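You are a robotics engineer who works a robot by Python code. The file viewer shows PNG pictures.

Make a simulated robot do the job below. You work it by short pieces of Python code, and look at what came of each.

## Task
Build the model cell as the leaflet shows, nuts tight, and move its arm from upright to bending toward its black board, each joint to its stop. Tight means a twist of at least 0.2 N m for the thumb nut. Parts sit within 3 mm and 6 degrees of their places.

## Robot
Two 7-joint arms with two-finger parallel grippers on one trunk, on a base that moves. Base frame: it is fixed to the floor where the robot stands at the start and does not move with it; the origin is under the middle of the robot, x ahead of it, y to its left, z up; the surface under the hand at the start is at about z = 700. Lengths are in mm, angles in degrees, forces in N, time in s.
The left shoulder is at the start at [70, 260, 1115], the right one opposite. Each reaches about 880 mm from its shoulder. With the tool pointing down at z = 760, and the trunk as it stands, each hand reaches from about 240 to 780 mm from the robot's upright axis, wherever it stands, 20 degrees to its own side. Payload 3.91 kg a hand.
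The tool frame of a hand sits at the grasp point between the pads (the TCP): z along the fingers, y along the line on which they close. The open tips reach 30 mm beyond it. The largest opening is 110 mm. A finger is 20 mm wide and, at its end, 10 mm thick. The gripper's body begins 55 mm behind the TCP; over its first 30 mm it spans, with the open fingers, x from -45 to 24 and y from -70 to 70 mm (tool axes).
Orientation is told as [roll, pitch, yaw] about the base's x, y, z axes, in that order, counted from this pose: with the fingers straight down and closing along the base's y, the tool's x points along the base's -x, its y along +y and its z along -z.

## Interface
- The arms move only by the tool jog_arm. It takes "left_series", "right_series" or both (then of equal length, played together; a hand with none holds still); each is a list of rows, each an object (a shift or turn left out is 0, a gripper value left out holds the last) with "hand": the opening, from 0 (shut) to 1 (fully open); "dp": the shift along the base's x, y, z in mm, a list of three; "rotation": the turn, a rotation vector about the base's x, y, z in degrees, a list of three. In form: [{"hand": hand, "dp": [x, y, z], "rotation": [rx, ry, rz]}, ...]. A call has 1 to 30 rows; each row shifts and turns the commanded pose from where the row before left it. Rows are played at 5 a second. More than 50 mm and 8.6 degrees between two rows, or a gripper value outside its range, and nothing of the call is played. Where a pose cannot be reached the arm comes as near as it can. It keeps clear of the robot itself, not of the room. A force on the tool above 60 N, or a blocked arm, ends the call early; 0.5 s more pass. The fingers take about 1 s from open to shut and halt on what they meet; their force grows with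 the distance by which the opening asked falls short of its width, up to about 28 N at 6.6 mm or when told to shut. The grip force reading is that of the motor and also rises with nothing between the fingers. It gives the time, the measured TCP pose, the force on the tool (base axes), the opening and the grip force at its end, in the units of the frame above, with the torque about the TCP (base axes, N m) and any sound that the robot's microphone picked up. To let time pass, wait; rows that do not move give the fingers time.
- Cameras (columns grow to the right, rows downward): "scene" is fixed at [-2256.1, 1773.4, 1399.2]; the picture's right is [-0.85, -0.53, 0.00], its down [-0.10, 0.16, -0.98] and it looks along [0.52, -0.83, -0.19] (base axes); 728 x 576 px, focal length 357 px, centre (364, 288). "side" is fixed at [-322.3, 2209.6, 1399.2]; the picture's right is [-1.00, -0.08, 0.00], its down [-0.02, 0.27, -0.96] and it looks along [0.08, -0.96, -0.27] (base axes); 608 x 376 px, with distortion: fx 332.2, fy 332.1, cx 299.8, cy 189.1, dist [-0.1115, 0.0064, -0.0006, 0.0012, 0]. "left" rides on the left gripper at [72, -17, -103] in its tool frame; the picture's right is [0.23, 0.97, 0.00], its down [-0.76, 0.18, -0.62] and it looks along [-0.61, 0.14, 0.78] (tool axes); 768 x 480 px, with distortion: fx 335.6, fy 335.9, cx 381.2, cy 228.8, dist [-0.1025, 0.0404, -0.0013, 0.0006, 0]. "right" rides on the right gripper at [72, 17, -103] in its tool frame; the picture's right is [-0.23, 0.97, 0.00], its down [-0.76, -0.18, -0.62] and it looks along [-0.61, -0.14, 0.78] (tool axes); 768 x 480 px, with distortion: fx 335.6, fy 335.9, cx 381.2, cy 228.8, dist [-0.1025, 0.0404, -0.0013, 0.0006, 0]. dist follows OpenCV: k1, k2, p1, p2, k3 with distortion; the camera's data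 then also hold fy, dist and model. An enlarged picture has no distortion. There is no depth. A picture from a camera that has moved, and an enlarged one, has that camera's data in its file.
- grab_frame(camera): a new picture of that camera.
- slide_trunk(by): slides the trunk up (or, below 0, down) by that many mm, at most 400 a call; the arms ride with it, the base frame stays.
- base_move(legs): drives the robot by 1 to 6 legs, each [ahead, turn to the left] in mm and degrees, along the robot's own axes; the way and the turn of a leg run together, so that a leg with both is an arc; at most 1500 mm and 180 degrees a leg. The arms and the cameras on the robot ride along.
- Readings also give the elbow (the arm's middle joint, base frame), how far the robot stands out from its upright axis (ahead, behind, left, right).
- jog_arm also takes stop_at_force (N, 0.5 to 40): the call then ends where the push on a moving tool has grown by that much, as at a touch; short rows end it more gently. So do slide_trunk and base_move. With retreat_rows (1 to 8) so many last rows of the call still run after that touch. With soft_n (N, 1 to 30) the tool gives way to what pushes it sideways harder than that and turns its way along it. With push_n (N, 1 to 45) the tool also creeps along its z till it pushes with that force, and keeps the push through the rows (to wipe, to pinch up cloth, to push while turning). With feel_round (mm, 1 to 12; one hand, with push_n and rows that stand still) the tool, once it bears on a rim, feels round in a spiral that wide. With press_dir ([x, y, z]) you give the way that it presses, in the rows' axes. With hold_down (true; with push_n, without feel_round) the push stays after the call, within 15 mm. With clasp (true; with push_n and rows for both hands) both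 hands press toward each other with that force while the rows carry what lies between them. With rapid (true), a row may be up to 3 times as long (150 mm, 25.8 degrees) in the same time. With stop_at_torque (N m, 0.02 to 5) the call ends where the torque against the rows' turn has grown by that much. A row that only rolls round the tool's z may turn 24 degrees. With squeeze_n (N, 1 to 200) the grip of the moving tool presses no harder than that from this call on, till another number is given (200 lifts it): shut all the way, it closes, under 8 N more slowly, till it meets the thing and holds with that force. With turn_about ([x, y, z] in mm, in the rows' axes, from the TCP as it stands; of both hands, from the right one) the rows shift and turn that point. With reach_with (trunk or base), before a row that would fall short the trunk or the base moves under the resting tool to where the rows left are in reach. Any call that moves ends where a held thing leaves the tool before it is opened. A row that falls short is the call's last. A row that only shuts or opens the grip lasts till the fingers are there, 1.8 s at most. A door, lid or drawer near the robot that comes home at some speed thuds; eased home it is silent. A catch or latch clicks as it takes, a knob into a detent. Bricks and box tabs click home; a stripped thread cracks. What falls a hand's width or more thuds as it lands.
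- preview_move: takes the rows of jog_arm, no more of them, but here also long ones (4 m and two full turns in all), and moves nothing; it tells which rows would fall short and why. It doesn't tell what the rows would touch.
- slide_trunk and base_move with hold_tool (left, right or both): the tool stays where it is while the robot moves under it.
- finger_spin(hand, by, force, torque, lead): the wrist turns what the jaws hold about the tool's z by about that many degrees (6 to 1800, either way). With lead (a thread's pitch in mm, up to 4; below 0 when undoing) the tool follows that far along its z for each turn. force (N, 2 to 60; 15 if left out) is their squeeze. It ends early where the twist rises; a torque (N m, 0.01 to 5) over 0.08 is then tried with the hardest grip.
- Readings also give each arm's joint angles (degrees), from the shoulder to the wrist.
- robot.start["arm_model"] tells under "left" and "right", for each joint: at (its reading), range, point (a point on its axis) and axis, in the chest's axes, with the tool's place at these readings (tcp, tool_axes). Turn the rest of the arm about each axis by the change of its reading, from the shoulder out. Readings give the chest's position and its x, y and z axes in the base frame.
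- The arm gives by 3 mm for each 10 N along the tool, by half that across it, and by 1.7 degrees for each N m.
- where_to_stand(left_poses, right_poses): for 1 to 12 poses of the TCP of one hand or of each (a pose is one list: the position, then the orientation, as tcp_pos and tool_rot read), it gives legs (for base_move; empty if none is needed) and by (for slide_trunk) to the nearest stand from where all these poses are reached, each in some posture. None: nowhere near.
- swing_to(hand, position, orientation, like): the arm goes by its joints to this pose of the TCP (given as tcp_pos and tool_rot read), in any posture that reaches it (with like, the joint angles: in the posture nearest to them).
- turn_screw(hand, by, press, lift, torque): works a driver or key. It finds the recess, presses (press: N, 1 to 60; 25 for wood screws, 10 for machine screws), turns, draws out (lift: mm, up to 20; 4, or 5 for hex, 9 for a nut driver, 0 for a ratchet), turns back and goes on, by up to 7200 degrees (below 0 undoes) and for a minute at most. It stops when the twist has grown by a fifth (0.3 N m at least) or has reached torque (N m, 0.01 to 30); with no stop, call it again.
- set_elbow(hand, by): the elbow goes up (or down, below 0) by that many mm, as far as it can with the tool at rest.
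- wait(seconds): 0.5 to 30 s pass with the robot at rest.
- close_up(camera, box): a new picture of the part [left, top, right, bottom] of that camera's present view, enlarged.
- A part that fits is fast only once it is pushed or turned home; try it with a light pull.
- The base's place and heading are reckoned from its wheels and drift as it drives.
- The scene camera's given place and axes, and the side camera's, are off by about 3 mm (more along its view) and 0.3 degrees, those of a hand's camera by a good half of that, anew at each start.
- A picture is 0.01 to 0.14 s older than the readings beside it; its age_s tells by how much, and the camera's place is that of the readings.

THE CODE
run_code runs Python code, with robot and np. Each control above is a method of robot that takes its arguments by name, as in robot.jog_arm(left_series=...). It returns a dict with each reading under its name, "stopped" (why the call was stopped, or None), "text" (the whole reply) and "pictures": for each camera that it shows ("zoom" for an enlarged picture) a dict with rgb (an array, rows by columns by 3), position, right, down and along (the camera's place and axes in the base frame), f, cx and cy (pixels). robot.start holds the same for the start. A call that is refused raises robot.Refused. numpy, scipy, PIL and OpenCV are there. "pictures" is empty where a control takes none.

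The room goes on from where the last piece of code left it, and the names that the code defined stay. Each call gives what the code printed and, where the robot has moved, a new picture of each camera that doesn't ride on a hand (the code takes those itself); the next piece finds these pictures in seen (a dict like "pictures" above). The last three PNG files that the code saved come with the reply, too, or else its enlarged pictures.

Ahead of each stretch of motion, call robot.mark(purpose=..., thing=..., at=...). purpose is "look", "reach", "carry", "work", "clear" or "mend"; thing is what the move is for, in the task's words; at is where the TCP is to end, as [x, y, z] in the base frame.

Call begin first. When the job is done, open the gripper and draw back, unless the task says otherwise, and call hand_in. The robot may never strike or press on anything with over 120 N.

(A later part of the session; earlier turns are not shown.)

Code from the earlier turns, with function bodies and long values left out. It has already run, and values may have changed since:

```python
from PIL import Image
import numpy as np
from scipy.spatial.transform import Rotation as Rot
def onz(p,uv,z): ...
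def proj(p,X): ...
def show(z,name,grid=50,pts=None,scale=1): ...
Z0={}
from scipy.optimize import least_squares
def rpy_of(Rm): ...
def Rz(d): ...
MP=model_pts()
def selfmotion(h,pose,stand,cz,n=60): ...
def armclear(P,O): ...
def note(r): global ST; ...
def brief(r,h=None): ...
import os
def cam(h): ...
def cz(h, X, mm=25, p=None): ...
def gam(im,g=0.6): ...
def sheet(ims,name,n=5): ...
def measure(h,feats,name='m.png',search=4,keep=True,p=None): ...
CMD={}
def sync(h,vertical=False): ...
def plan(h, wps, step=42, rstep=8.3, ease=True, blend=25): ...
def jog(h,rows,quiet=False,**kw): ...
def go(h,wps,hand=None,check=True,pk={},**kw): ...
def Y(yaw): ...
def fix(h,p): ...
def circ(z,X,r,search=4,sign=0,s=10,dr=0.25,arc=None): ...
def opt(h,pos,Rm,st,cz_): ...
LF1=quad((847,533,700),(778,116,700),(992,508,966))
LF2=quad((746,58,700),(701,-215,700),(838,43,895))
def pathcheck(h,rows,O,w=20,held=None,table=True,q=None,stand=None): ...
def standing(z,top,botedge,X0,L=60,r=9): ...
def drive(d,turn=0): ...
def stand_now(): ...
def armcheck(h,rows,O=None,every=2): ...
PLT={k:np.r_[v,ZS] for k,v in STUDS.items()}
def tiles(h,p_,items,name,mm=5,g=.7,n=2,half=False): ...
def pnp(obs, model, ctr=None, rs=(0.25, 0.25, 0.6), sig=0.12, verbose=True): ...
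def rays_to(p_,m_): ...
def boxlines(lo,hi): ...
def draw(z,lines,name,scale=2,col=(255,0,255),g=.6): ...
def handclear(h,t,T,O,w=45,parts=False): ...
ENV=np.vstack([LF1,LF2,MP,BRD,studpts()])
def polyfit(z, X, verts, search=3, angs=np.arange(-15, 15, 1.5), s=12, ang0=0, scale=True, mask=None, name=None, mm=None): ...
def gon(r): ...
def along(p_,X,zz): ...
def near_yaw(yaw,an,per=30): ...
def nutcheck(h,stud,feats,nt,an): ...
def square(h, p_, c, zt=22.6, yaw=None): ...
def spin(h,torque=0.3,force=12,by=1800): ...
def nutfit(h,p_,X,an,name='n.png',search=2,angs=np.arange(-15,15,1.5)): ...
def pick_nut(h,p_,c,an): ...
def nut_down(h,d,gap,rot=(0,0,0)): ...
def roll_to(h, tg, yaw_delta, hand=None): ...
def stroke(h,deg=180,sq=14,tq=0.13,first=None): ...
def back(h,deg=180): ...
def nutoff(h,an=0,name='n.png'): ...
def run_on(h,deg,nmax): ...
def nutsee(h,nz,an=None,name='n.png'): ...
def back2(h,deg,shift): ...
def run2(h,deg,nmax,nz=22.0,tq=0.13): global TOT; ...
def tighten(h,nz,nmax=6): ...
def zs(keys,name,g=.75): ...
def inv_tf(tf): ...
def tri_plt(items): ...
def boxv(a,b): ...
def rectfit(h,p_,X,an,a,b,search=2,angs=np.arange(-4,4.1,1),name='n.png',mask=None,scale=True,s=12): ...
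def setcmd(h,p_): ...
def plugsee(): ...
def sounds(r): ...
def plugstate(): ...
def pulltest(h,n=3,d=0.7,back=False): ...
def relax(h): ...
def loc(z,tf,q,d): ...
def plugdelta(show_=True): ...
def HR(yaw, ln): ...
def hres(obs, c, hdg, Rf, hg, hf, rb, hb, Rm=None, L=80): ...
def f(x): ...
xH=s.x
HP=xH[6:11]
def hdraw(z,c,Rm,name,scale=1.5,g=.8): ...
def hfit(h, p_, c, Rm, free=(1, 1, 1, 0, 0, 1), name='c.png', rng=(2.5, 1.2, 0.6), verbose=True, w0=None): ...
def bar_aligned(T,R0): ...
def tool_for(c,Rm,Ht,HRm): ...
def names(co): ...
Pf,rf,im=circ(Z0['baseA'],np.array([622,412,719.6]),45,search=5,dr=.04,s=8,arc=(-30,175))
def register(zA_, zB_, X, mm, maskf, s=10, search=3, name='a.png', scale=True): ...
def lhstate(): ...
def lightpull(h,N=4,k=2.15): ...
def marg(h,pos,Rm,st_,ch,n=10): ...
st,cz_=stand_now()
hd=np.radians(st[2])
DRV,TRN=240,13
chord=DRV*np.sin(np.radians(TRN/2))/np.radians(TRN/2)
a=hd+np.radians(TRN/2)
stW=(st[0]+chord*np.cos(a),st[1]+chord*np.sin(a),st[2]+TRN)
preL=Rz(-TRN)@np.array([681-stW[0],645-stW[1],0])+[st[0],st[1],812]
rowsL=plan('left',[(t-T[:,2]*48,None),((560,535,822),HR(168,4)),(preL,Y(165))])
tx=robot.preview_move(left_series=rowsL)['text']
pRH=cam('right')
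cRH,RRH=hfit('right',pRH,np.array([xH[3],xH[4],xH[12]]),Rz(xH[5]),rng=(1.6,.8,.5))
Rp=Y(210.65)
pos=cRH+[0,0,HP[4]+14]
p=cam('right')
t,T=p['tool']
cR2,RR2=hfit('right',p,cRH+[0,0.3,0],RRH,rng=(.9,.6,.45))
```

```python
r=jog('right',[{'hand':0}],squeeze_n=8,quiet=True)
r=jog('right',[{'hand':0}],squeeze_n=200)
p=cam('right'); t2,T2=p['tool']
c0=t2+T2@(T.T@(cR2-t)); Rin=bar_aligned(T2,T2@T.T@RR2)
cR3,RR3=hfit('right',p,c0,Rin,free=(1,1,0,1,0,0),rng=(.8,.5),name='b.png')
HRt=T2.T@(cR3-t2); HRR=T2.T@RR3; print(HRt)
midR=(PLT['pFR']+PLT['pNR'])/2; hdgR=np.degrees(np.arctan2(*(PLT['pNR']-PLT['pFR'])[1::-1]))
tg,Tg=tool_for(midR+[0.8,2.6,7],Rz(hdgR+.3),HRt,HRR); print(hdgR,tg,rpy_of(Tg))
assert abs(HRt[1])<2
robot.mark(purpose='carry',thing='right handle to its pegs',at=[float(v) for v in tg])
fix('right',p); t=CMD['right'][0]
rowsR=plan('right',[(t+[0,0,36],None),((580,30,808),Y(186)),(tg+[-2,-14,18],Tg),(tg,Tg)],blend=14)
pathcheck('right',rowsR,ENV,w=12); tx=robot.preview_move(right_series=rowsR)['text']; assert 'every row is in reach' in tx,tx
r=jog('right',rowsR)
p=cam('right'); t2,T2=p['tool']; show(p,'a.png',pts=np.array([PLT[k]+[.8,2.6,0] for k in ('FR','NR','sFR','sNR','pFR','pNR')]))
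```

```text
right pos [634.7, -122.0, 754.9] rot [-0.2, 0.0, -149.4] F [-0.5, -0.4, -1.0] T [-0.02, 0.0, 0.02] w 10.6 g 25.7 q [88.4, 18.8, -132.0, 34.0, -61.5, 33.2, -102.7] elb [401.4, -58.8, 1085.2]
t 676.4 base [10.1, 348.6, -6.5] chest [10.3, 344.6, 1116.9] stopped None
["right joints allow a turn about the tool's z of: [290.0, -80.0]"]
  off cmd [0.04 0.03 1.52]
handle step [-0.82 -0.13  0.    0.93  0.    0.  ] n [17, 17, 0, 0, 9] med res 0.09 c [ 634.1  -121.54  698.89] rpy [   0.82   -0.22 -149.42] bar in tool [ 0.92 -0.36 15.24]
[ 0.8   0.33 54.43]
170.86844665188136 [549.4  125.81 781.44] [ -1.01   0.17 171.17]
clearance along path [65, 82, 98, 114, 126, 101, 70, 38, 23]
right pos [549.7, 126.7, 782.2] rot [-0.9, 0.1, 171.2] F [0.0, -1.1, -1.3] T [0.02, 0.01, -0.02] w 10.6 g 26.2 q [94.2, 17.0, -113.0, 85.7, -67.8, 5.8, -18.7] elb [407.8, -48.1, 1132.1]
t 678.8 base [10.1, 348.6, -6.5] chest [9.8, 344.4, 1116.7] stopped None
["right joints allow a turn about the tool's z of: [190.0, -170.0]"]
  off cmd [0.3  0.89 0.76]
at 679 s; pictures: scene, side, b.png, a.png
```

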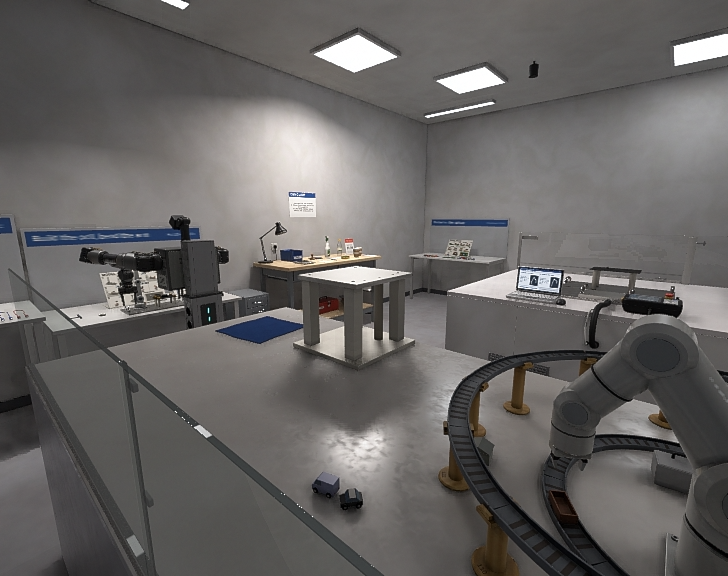

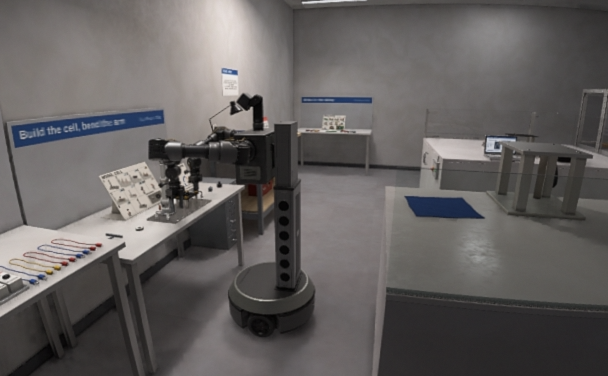

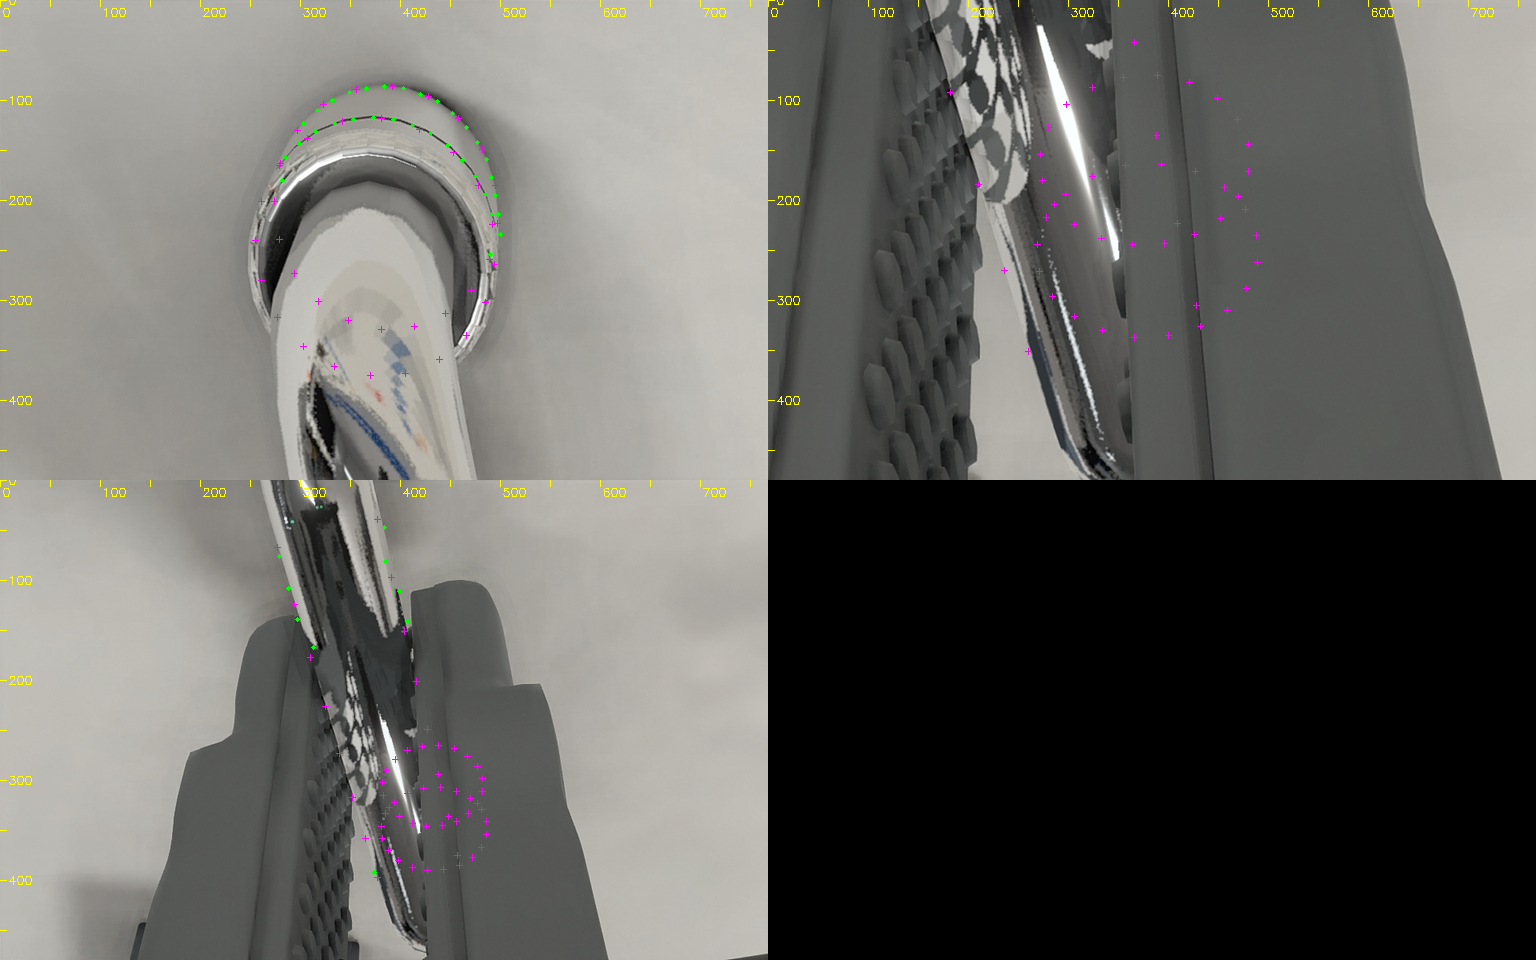

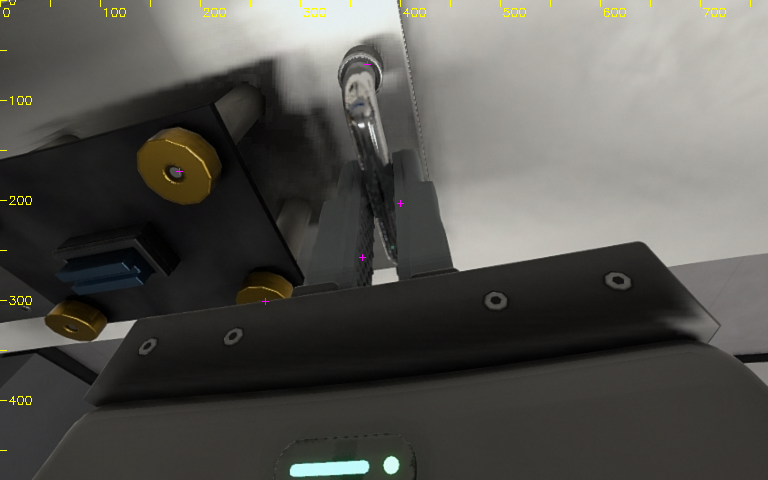

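```python
off=np.array([.8,2.6,0])
m=measure('right',{'FR':(PLT['FR']+off,2.0,0,.2),'NL':(PLT['NL']+off,2.0,0,.2)},p=p,search=2.5,keep=False)
cF,aF=nutfit('right',p,np.r_[m['FR'][:2],788.2],0,search=1.5,name='n.png'); print('FR nut',cF)
cNn,aN=nutfit('right',p,np.r_[(PLT['NL']+off)[:2],788.2],10,search=2.5,name='b.png'); print('NL nut',cNn)
tf,x=pnp(rays_to(p,m),PLT); print(tf(PLT['FR']),tf(PLT['NL']),tf(midR))
```

```text
FR [595.22 185.58 787.3 ] r 2.00
NL [543.25 313.03 787.3 ] r 2.00
FR nut [595.53 184.48 789.44]
NL nut [543.58 311.45 788.57]
shift [0.73 2.54 1.67] turn [-0.01 -0.    0.31] res {'FR': np.float64(0.01), 'NL': np.float64(0.0)}
[595.62 184.06 788.98] [544.54 309.37 788.96] [551.05 126.11 721.71]
at 679 s; pictures: m.png, n.png, b.png
```

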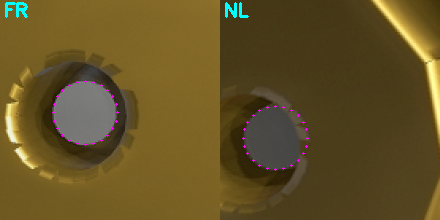

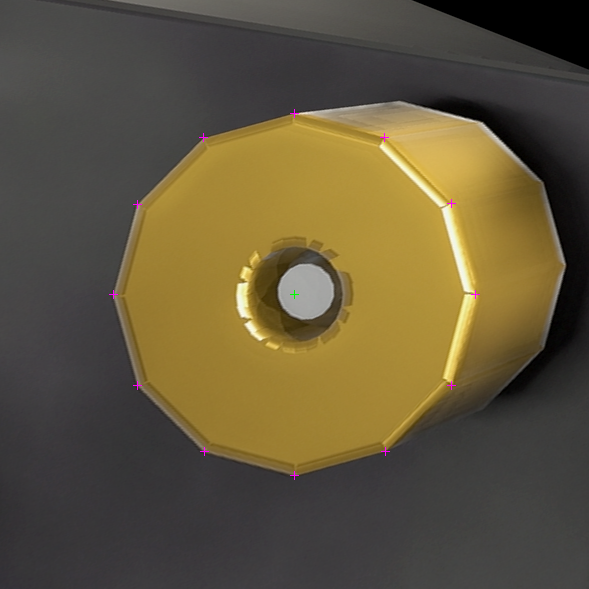

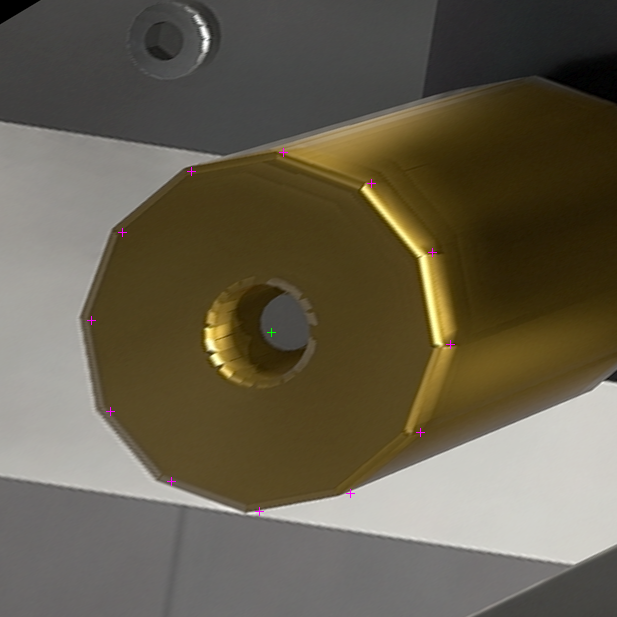

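```python
c_,R_=hfit('right',p,t2+T2@HRt,T2@HRR,free=(1,1,0,1,0,0),rng=(.7,.45),verbose=False,name='b.png'); print(T2.T@(c_-t2))
goal=np.array([551.0,126.25,721.5]); Rg=Rz(hdgR+0.31)
rv=np.degrees(Rot.from_matrix(Rg@R_.T).as_rotvec()); dl=np.cross(np.radians(rv),c_-t2); d=goal-c_-dl; print('handle',c_,'turn',rv,'shift',d)
robot.mark(purpose='carry',thing='right handle onto its pegs',at=[float(t2[0]+d[0]),float(t2[1]+d[1]),float(t2[2]+d[2]-8)])
z0=ST['right_tcp_pos'][2]; gap=-d[2]
rows=[{'dp':[d[0],d[1],-1.5],'rotation':[float(v) for v in rv]},{'dp':[0,0,-max(.5,gap-3)]}]+[{'dp':[0,0,-1.5]}]*9
r=jog('right',rows,stop_at_force=3); print('went',z0-r['right_tcp_pos'][2],'gap',gap,sounds(r))
def rhstate():
    p=cam('right'); t2,T2=p['tool']
    m=measure('right',{'FR':(PLT['FR']+off,2.0,0,.2),'NL':(PLT['NL']+off+[-1,3,0],2.0,0,.2)},p=p,search=3,keep=False); tf,x=pnp(rays_to(p,m),PLT)
    c_,R_=hfit('right',p,t2+T2@HRt,T2@HRR,free=(1,1,0,1,0,0),rng=(.7,.45),verbose=False,name='b.png'); print('sole vs peg tops',c_-tf(midR),Rot.from_matrix(R_@Rg.T).as_euler('xyz',degrees=True)); return c_-tf(midR)
e=rhstate()
if np.hypot(*e[:2])<1.1:
    robot.mark(purpose='work',thing='right handle: press home',at=[float(t2[0]+d[0]),float(t2[1]+d[1]),float(t2[2]+d[2]-8)])
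    z0=ST['right_tcp_pos'][2]; r=jog('right',[{}]*10,push_n=16,press_dir=[0,0,-1]); print('went',z0-r['right_tcp_pos'][2],sounds(r))
    if sounds(r): r=lightpull('right',4.5)
```

```text
[ 0.87  0.24 54.43]
handle [551.27 127.26 729.61] turn [-0.48 -0.08 -0.05] shift [-0.34 -0.55 -8.11]
right pos [550.4, 126.3, 765.7] rot [-0.4, 0.2, 171.2] F [0.3, 0.2, 1.3] T [0.02, 0.05, 0.0] w 10.6 g 25.5 q [92.6, 16.7, -113.6, 84.8, -66.9, 4.3, -19.1] elb [409.4, -44.5, 1118.1]
t 681.4 base [10.1, 348.6, -6.5] chest [10.1, 344.8, 1116.5] stopped stopped in row 10 (right hand): the force on the tool changed by as much as was asked; the commanded pose now lies on the row's line, as far along as the tool got
["right joints allow a turn about the tool's z of: [190.0, -160.0]", "stopped in row 10 (right hand): the force on the tool changed by as much as was asked; the commanded pose now lies on the row's line, as far along as the tool got"]
  off cmd [1.34 1.04 4.37]
went 16.5 gap 8.107979249554992 []
FR [595.62 181.15 787.3 ] r 1.93
NL [544.15 309.22 787.3 ] r 0.89
shift [ 1.44 -1.8   1.48] turn [0.02 0.01 0.04] res {'FR': np.float64(0.0), 'NL': np.float64(0.0)}
sole vs peg tops [ -0.4    3.11 -11.  ] [ 0.26 -0.22  0.1 ]
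at 681 s; pictures: scene, side, m.png, b.png
```

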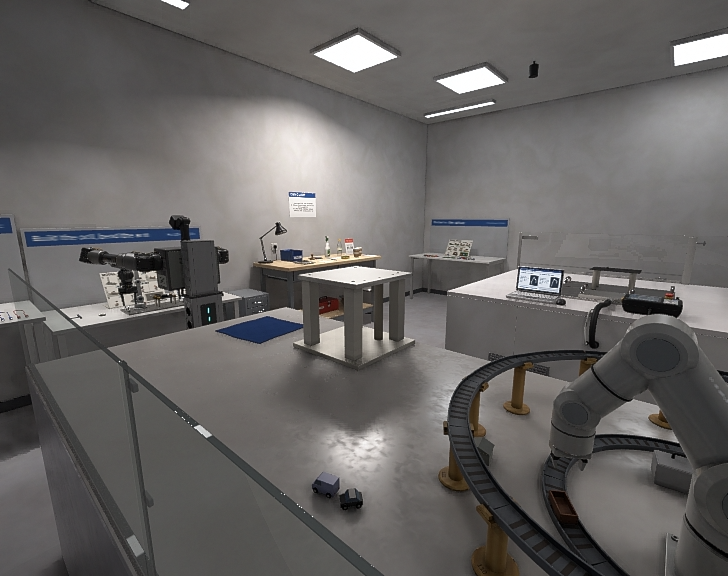

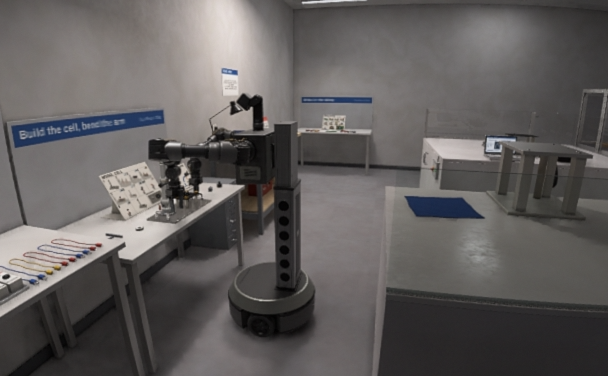

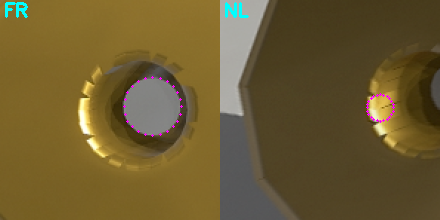

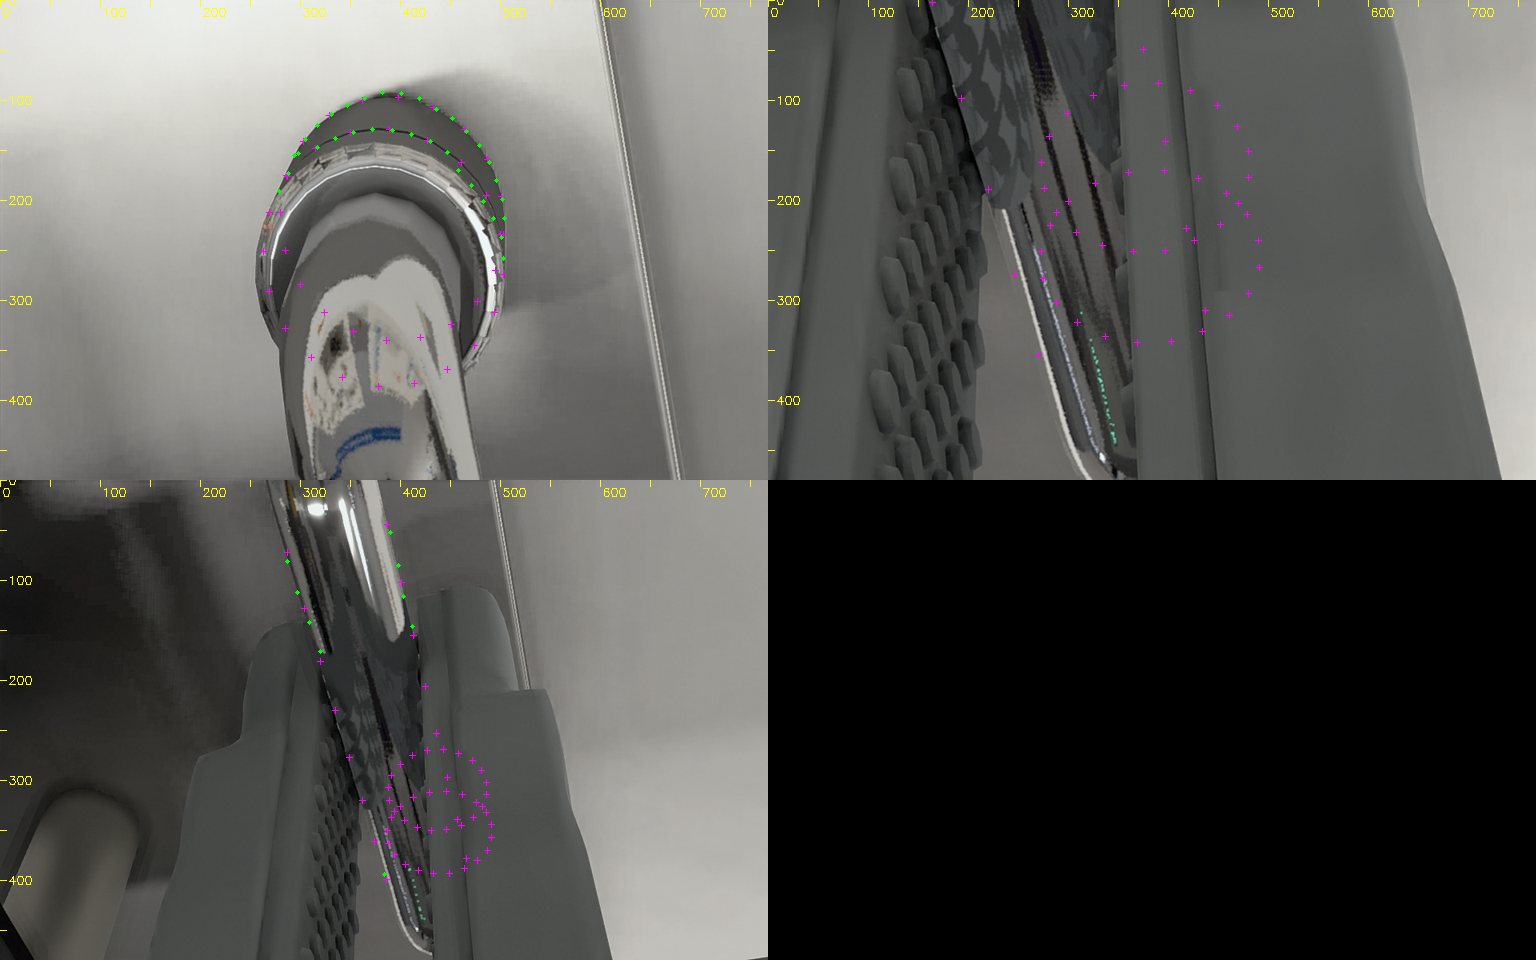

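```python
robot.mark(purpose='work',thing='right handle: press home',at=[550.4,126.3,764.5])
def frz():
    p=cam('right'); t2,T2=p['tool']; cF,aF=nutfit('right',p,np.array([595.5,183.5,788.2]),0,search=3); print('   nut in tool',T2.T@(cF-t2),'tcp',ST['right_tcp_pos'])
frz()
for N in (6,10,16):
    r=jog('right',[{}]*5,push_n=N,press_dir=[0,0,-1],quiet=True); print(N,r['right_force'],sounds(r)); frz()
    if sounds(r): break
if sounds(r):
    robot.mark(purpose='work',thing='right handle: light pull',at=[550.4,126.3,765])
    r=lightpull('right',4.5); frz()
```

```text
nut in tool [ 36.39 -64.52 -20.85] tcp [550.4, 126.3, 765.7]
6 [-2.9, 0.6, 4.4] ['heard: snap']
   nut in tool [ 36.37 -63.93 -21.98] tcp [550.4, 126.5, 765.7]
pull [0.44, 3.09, -4.32] rose 0.0 []
   nut in tool [ 36.37 -63.98 -21.94] tcp [550.4, 126.5, 765.7]
at 684 s; pictures: scene, side, n.png
```

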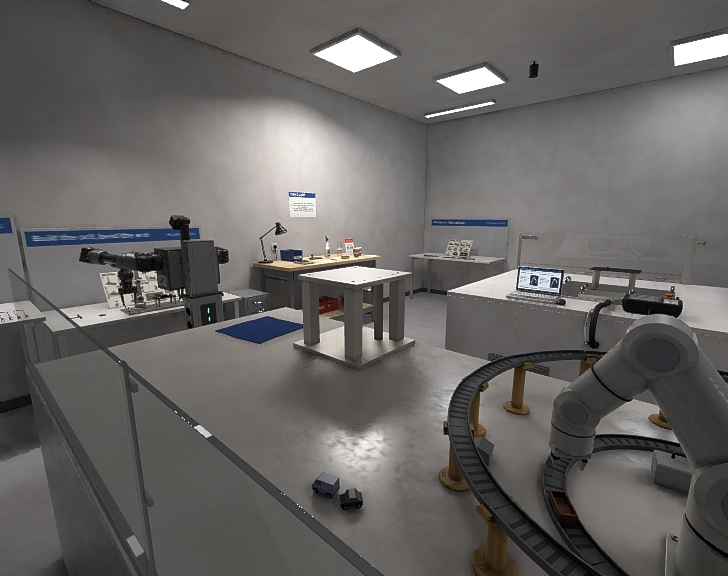

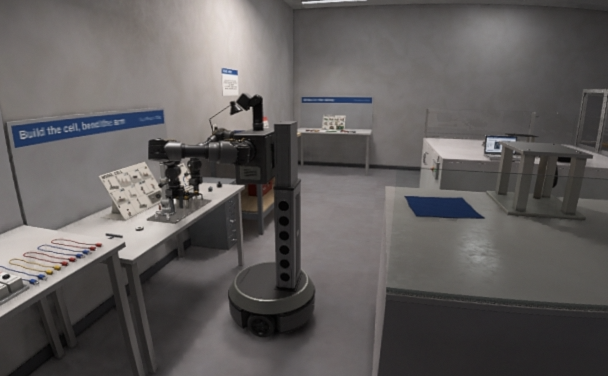

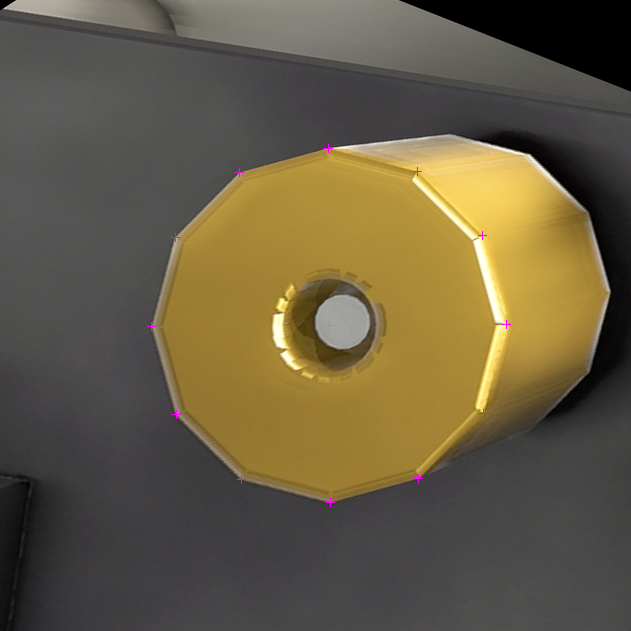

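```python
CH=1185
def o2(h,pos,Rm,st_=None,ch=None):
    Q,P=selfmotion(h,list(pos)+list(rpy_of(Rm)),st_ or stW,ch or CH,n=12)
    if len(Q)==0: return 'none'
    Q[:,6]=(Q[:,6]+180)%360-180; i=np.argsort(P[:,3,2]); cl=[armclear(p_,np.r_[MP,LF1,LF2]) for p_ in P]
    return f'q7 {Q[i[0],6]:.0f}..{Q[i[-1],6]:.0f} q2 {Q[i[0],1]:.0f}..{Q[i[-1],1]:.0f} q4 {Q[i[0],3]:.0f}..{Q[i[-1],3]:.0f} elbow {P[i[0],3].round(0)} cl {min(cl):.0f}..{max(cl):.0f}'
for nm,pos,yaws in [('cam',(507,-227,735),(60,150,240)),('gb',(543,-120,735),(100,190,280)),('f1',(726,323,740),(66,246)),('f2',(945,42,742),(90,270)),('top',(653,408,1115),(81,171,261,351)),('tab',(602,428,1160),(81,261))]:
    for yw in yaws: print(nm,yw,o2('right',pos,Y(yw)),'hand',round(handclear('right',np.array(pos,float),Y(yw),np.r_[LF1,LF2] if nm in('top','tab') else ENV,30)))
print('ring',o2('left',(681,645,732),Y(178)),'| top',o2('left',(653,408,1150),Y(171)))
```

```text
cam 60 q7 31..42 q2 120..98 q4 106..110 elbow [ 278. -250. 1044.] cl 206..206 hand 147
cam 150 q7 -53..-49 q2 106..100 q4 109..110 elbow [ 318. -279. 1130.] cl 206..206 hand 170
cam 240 q7 -149..-137 q2 120..97 q4 106..110 elbow [ 278. -250. 1044.] cl 206..206 hand 157
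gb 100 q7 23..24 q2 86..83 q4 122..122 elbow [ 439. -272. 1151.] cl 186..186 hand 136
gb 190 q7 -67..-66 q2 86..83 q4 122..122 elbow [ 433. -273. 1146.] cl 186..186 hand 121
gb 280 q7 -157..-156 q2 86..83 q4 122..122 elbow [ 433. -273. 1146.] cl 186..186 hand 130
f1 66 q7 108..128 q2 10..-5 q4 88..95 elbow [ 710.   98. 1067.] cl 54..57 hand 40
f1 246 q7 -74..-52 q2 11..-5 q4 87..95 elbow [ 705.   96. 1053.] cl 54..57 hand 31
f2 90 q7 20..50 q2 14..18 q4 18..42 elbow [ 713.   68. 1080.] cl -15..-12 hand 17
f2 270 q7 -161..-130 q2 14..18 q4 17..42 elbow [ 713.   72. 1077.] cl -15..-12 hand 17
top 81 q7 122..123 q2 -0..-0 q4 104..105 elbow [ 667.  165. 1381.] cl 123..123 hand 313
top 171 q7 32..36 q2 -0..-1 q4 104..106 elbow [ 667.  164. 1381.] cl 123..123 hand 327
top 261 q7 -58..-42 q2 -0..-10 q4 104..109 elbow [ 667.  165. 1381.] cl 123..123 hand 313
top 351 q7 -148..-133 q2 -0..-8 q4 104..109 elbow [ 667.  165. 1381.] cl 123..123 hand 327
tab 81 q7 128..130 q2 -4..-3 q4 104..105 elbow [ 637.  184. 1416.] cl 168..168 hand 382
tab 261 q7 -52..-32 q2 -4..-11 q4 104..110 elbow [ 637.  184. 1416.] cl 168..168 hand 382
ring q7 -39..-26 q2 35..26 q4 98..103 elbow [ 554.  838. 1031.] cl 174..174 | top q7 -2..1 q2 5..4 q4 106..108 elbow [ 596.  647. 1408.] cl 158..158
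at 684 s; pictures: none, as the robot has not moved
```

```python
robot.mark(purpose='clear',thing='right handle',at=[548,115,815])
r=jog('right',[{'hand':28/110,'dp':[0,-0.5,-1.8]},{}],quiet=True); sync('right',True)
robot.mark(purpose='reach',thing='black camera part',at=[507,-227,800])
rowsR=plan('right',[((549,122,815),None),((520,-120,820),Y(158)),((507,-227,800),Y(150.4))]); rowsR[3]['hand']=48/110
pathcheck('right',rowsR,ENV,w=40); tx=robot.preview_move(right_series=rowsR)['text']; assert 'every row is in reach' in tx,tx
r=jog('right',rowsR)
p=cam('right'); Z0['cam_B']=cz('right',np.array([507,-227,720]),28,p); Z0['gb_B']=cz('right',np.array([543,-120,715]),32,p)
print(o2('right',CMD['right'][0],CMD['right'][1],stW,1117))
for f_ in (.25,.5,.75):
    a=hd+np.radians(TRN*f_/2); s2=(st[0]+DRV*f_*np.cos(a),st[1]+DRV*f_*np.sin(a),st[2]+TRN*f_)
    tl=Rz(TRN*f_)@(CMD['left'][0]-[st[0],st[1],0])+[s2[0],s2[1],0]; Tl=Rz(TRN*f_)@CMD['left'][1]
    print(tl,round(handclear('left',tl,Tl,MP,62)),opt('left',tl,Tl,s2,1117)[-14:])
show(p,'a.png')
```

```text
clearance along path [12, 39, 77, 115, 153, 185, 185, 184, 182, 186, 184]
right pos [506.5, -225.5, 798.8] rot [-0.6, 0.3, 150.5] F [0.3, 0.0, 0.1] T [0.0, -0.02, 0.03] w 47.7 g 0.1 q [99.5, 50.3, -122.0, 72.6, -67.4, 13.2, -43.8] elb [277.2, -225.1, 1145.1]
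t 687.1 base [10.1, 348.6, -6.5] chest [9.8, 344.4, 1115.6] stopped None
["right joints allow a turn about the tool's z of: [220.0, -130.0]"]
  off cmd [-0.5  1.5 -1.2]
q7 -43..-43 q2 111..111 q4 122..123 elbow [ 282. -278. 1099.] cl 234..234
[545.72 562.69 812.  ] 83 1189 cl 83..84
[592.4  587.55 812.  ] 91 89 cl 102..103
[637.7  615.01 812.  ] 124 89 cl 135..137
at 687 s; pictures: scene, side, a.png
```

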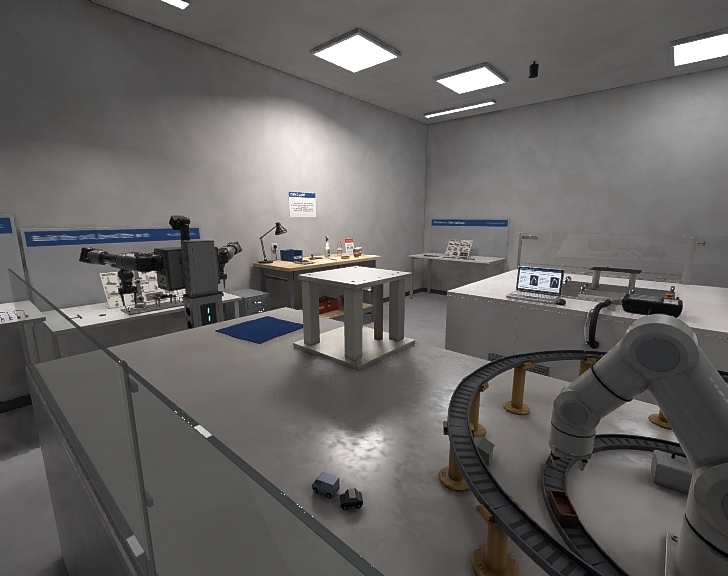

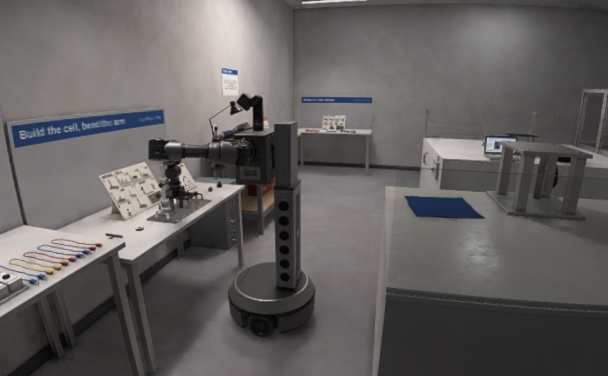

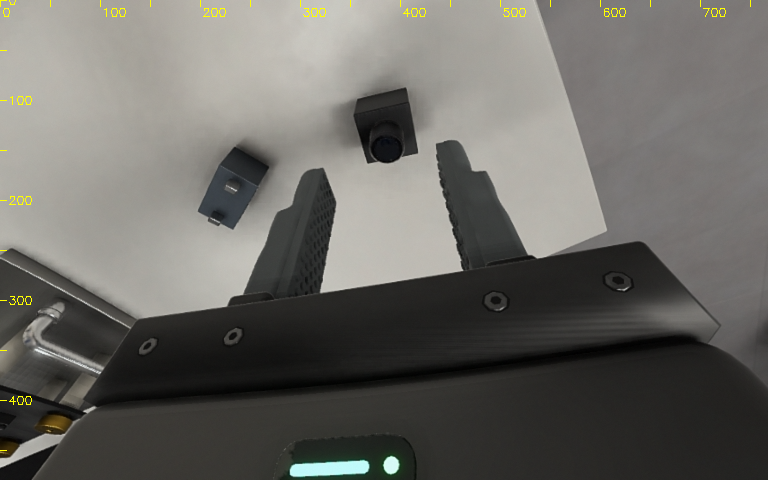

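```python
robot.mark(purpose='reach',thing='ring light, and a stand that reaches the top of the model arm',at=[681,645,812])
r=robot.base_move(legs=[[DRV,TRN]],hold_tool='right'); brief(r)
if not r['stopped']:
    r=robot.slide_trunk(by=1185-r['chest position'][2],hold_tool='both'); brief(r)
sync('left',True); sync('right',True)
pR=cam('right'); pL=cam('left'); show(pR,'a.png'); show(pL,'b.png')
```

```text
left pos [678.2, 648.6, 810.7] rot [0.3, -0.1, 178.6] F [0.0, 0.1, 0.6] T [0.04, -0.04, -0.03] w 61.9 g 0.0 q [99.0, 36.0, -113.2, 115.8, -70.5, -0.9, -20.2] elb [581.2, 848.9, 1153.2]
right pos [513.3, -222.2, 799.5] rot [-0.6, 0.6, 151.3] F [0.3, 0.0, -0.5] T [0.04, -0.01, 0.0] w 47.7 g 0.1 q [99.1, 112.4, -106.4, 123.1, -84.3, -7.3, -43.3] elb [284.5, -274.4, 1090.6]
t 692.6 base [251.6, 342.8, 7.1] chest [250.4, 344.4, 1116.8] stopped None
left pos [677.2, 647.0, 810.6] rot [0.3, -0.1, 178.6] F [0.4, -0.6, 0.7] T [0.0, 0.03, 0.05] w 61.9 g 0.2 q [90.4, 34.5, -115.9, 110.0, -65.3, -7.9, -24.8] elb [589.1, 841.0, 1174.5]
right pos [512.5, -222.8, 798.3] rot [-0.6, 0.6, 151.2] F [-0.2, 0.3, 0.3] T [-0.01, 0.02, -0.01] w 47.7 g 0.0 q [99.4, 109.4, -123.9, 116.7, -67.8, -13.7, -48.7] elb [299.9, -278.8, 1154.4]
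t 694.3 base [251.5, 342.8, 7.1] chest [249.5, 342.3, 1187.7] stopped None
at 694 s; pictures: scene, side, a.png, b.png
```

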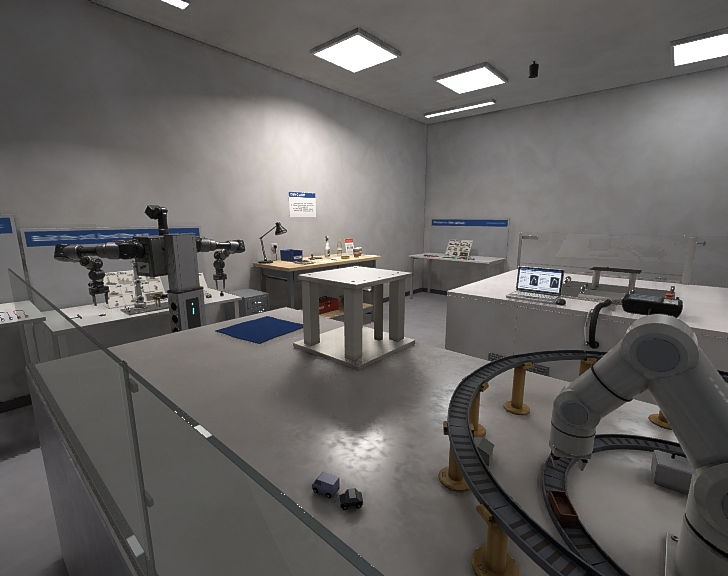

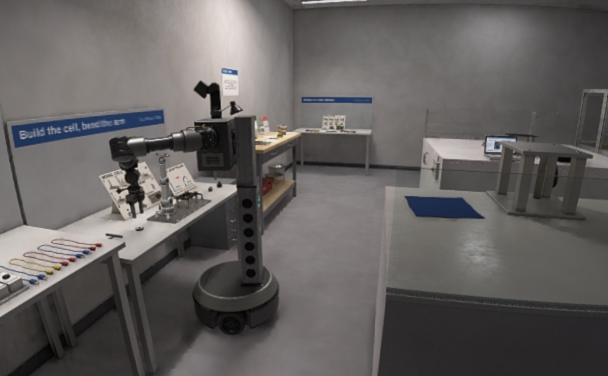

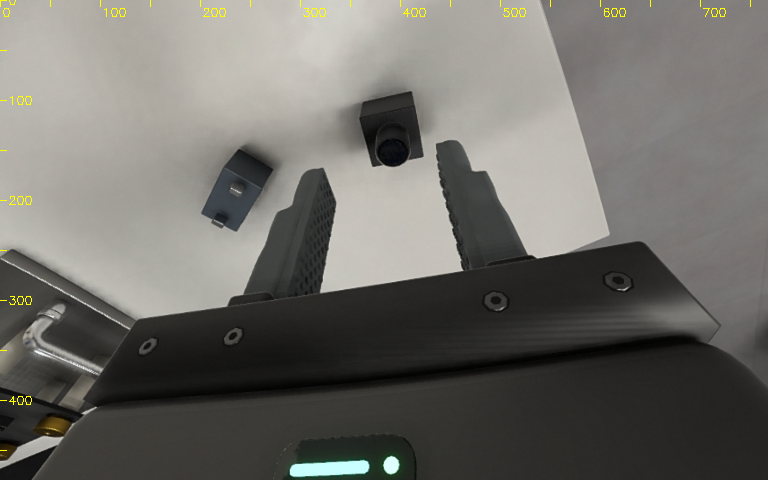

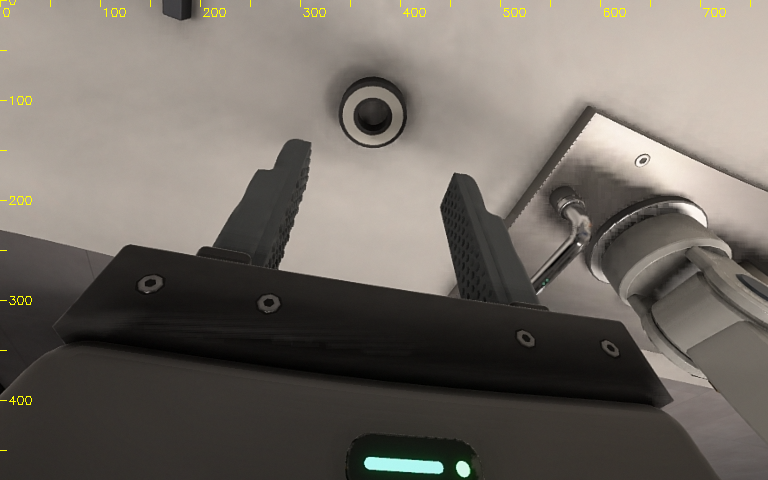

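```python
zr_=cz('left',onz(pL,(373,113),710),24,pL); Z0['ring_c']=zr_
zc_=cz('right',onz(pR,(391,130),722),27,pR); Z0['cam_W']=zc_
zg_=cz('right',onz(pR,(237,190),718),30,pR); Z0['gb_W']=zg_
zb_=cz('left',Pf+[0,10,0],55,pL)
ims=[]
for z in (zr_,zc_,zg_,zb_):
    zz=dict(z); zz['rgb']=gam(z['rgb'],.6); show(zz,'t.png'); ims.append(np.array(Image.open('t.png')))
os.remove('t.png'); sheet(ims,'c.png',2)
dF=register(Z0['baseA'],zb_,Pf,52,lambda a,b:(abs(np.hypot(a-Pf[0],b-Pf[1])-44.6)<2.0)&(b-Pf[1]>-28),s=9,search=7,name='b.png')
```

```text
shift [0.76 1.37] scale -0.84% score 0.39 -> move [-0.3  -0.73 -1.63]
at 694 s; pictures: c.png, b.png
```

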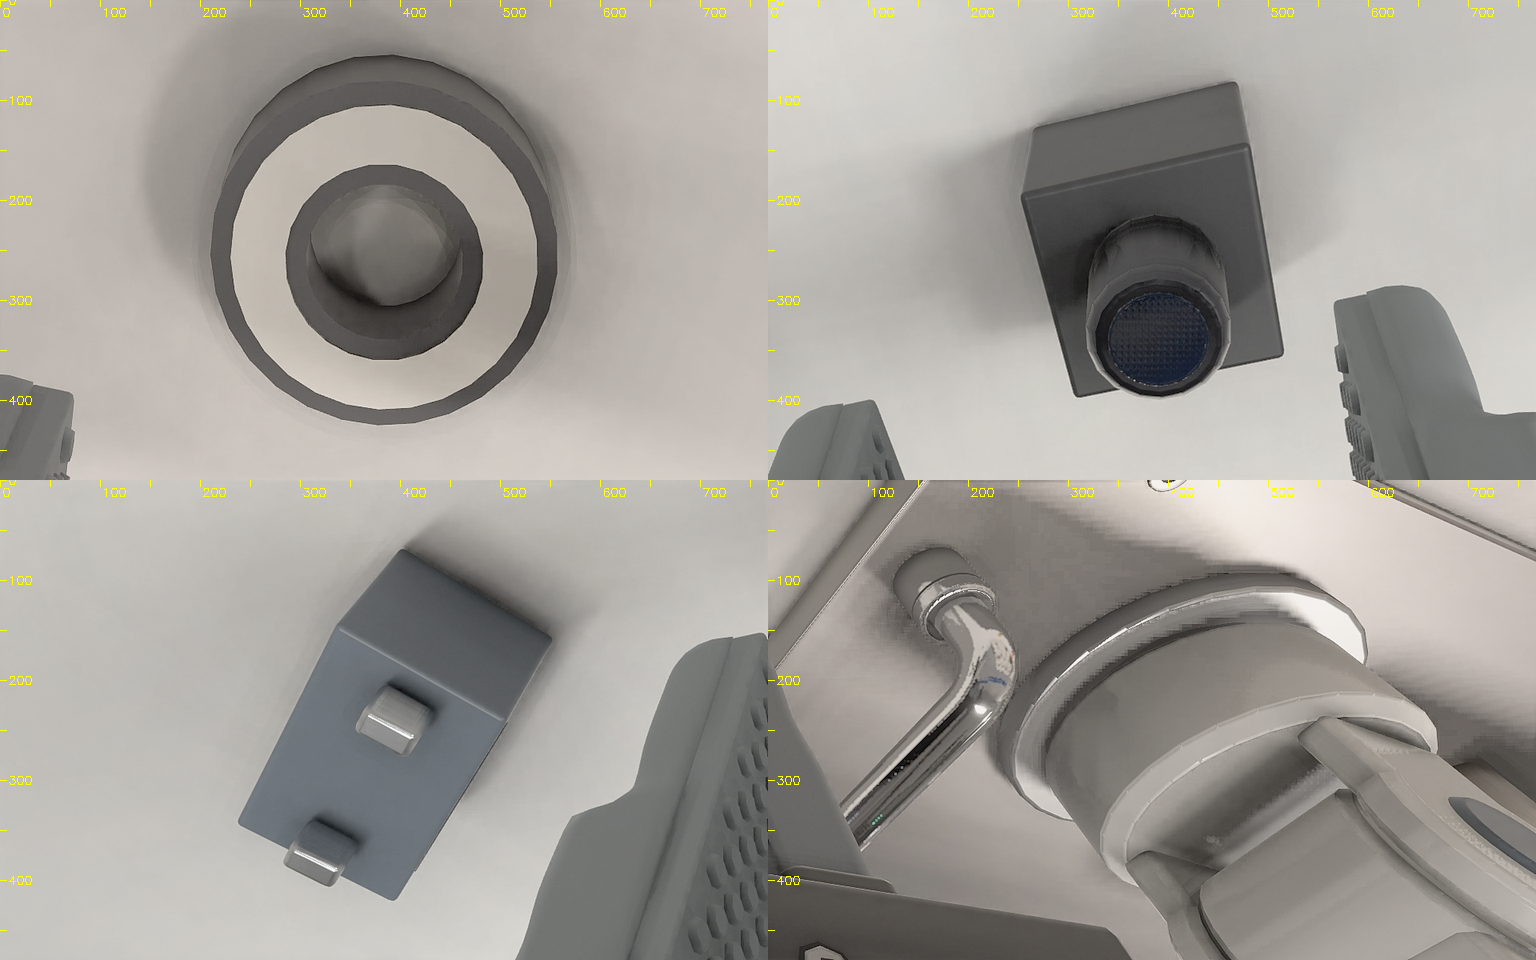

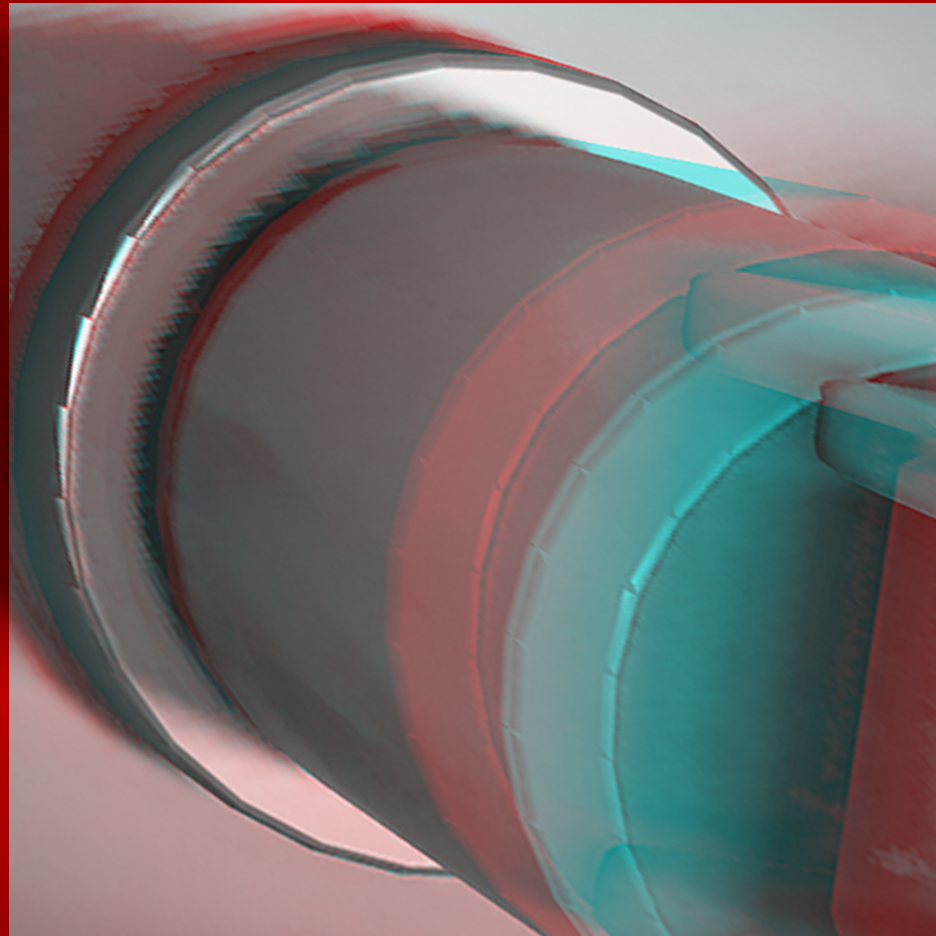

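```python
def boxfit(z,pts,x0,zt=698.6):
    # pts: ((sx,sy,top), pixel); x0: cx,cy,heading,a(along heading),b,h
    def P(x,s_): return np.array([x[0],x[1],zt])+Rz(x[2])@[s_[0]*x[3]/2,s_[1]*x[4]/2,s_[2]*x[5]]
    s=least_squares(lambda x:np.concatenate([proj(z,P(x,s_))-np.array(q) for s_,q in pts]),x0); print(s.x,'res',abs(s.fun).max().round(1)); return s.x
xC=boxfit(zc_,[((-1,-1,1),(253,196)),((-1,1,1),(481,143)),((1,1,1),(516,355)),((1,-1,1),(309,398)),((-1,-1,0),(266,128)),((-1,1,0),(468,81))],[510,-226,151,29,29,28])
xG=boxfit(zg_,[((-1,-1,1),(335,148)),((-1,1,1),(506,240)),((1,1,1),(398,421)),((1,-1,1),(238,342)),((-1,-1,0),(402,68)),((-1,1,0),(553,159))],[546,-120,101,44,26,26])
for hh in (40,42,44,46,48): print('lens',hh,onz(zc_,(391,338),698.6+hh),np.linalg.norm(onz(zc_,(319,330),698.6+hh)-onz(zc_,(463,330),698.6+hh)))
for hh in (10,11,12,13):
    Pw,rw,im=circ(zr_,onz(zr_,(384,257),698.6+hh),17.3,search=1,dr=.08); print('ring',hh,Pw,rw,np.linalg.norm(onz(zr_,(211,257),698.6+hh)-onz(zr_,(557,257),698.6+hh)),np.linalg.norm(onz(zr_,(305,262),698.6+hh)-onz(zr_,(462,262),698.6+hh)),np.linalg.norm(onz(zr_,(386,55),698.6)[:2]-Pw[:2]))
for hh in (32,33,34,35): print('tabs',hh,onz(zg_,(385,257),698.6+hh),onz(zg_,(312,390),698.6+hh))
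```

```text
[ 507.88 -227.94  151.29   29.55   29.56   27.32] res 0.5
[ 544.42 -122.28  101.48   42.51   25.79   25.89] res 1.8
lens 40 [ 505.86 -226.29  738.6 ] 18.23938196154162
lens 42 [ 506.59 -226.88  740.6 ] 18.012959490910685
lens 44 [ 507.32 -227.48  742.6 ] 17.786537020279656
lens 46 [ 508.05 -228.08  744.6 ] 17.560114549648667
lens 48 [ 508.78 -228.67  746.6 ] 17.333692079017716
ring 10 [678.35 650.53 708.6 ] 18.60000370443995 41.99025252641816 19.089058907696792 21.493650971017132
ring 11 [678.72 650.58 709.6 ] 18.50601742284876 41.78289787854051 18.994794052165624 21.12362884733153
ring 12 [679.08 650.63 710.6 ] 18.415176740308198 41.57554323066299 18.900529196634434 20.764203705331116
ring 13 [679.44 650.7  711.6 ] 18.326156447583724 41.36818858278536 18.80626434110326 20.39130143601131
tabs 32 [ 547.04 -134.91  730.6 ] [ 541.05 -105.22  730.6 ]
tabs 33 [ 547.14 -135.73  731.6 ] [ 541.19 -106.22  731.6 ]
tabs 34 [ 547.25 -136.56  732.6 ] [ 541.33 -107.22  732.6 ]
tabs 35 [ 547.35 -137.38  733.6 ] [ 541.47 -108.22  733.6 ]
at 694 s; pictures: none, as the robot has not moved
```

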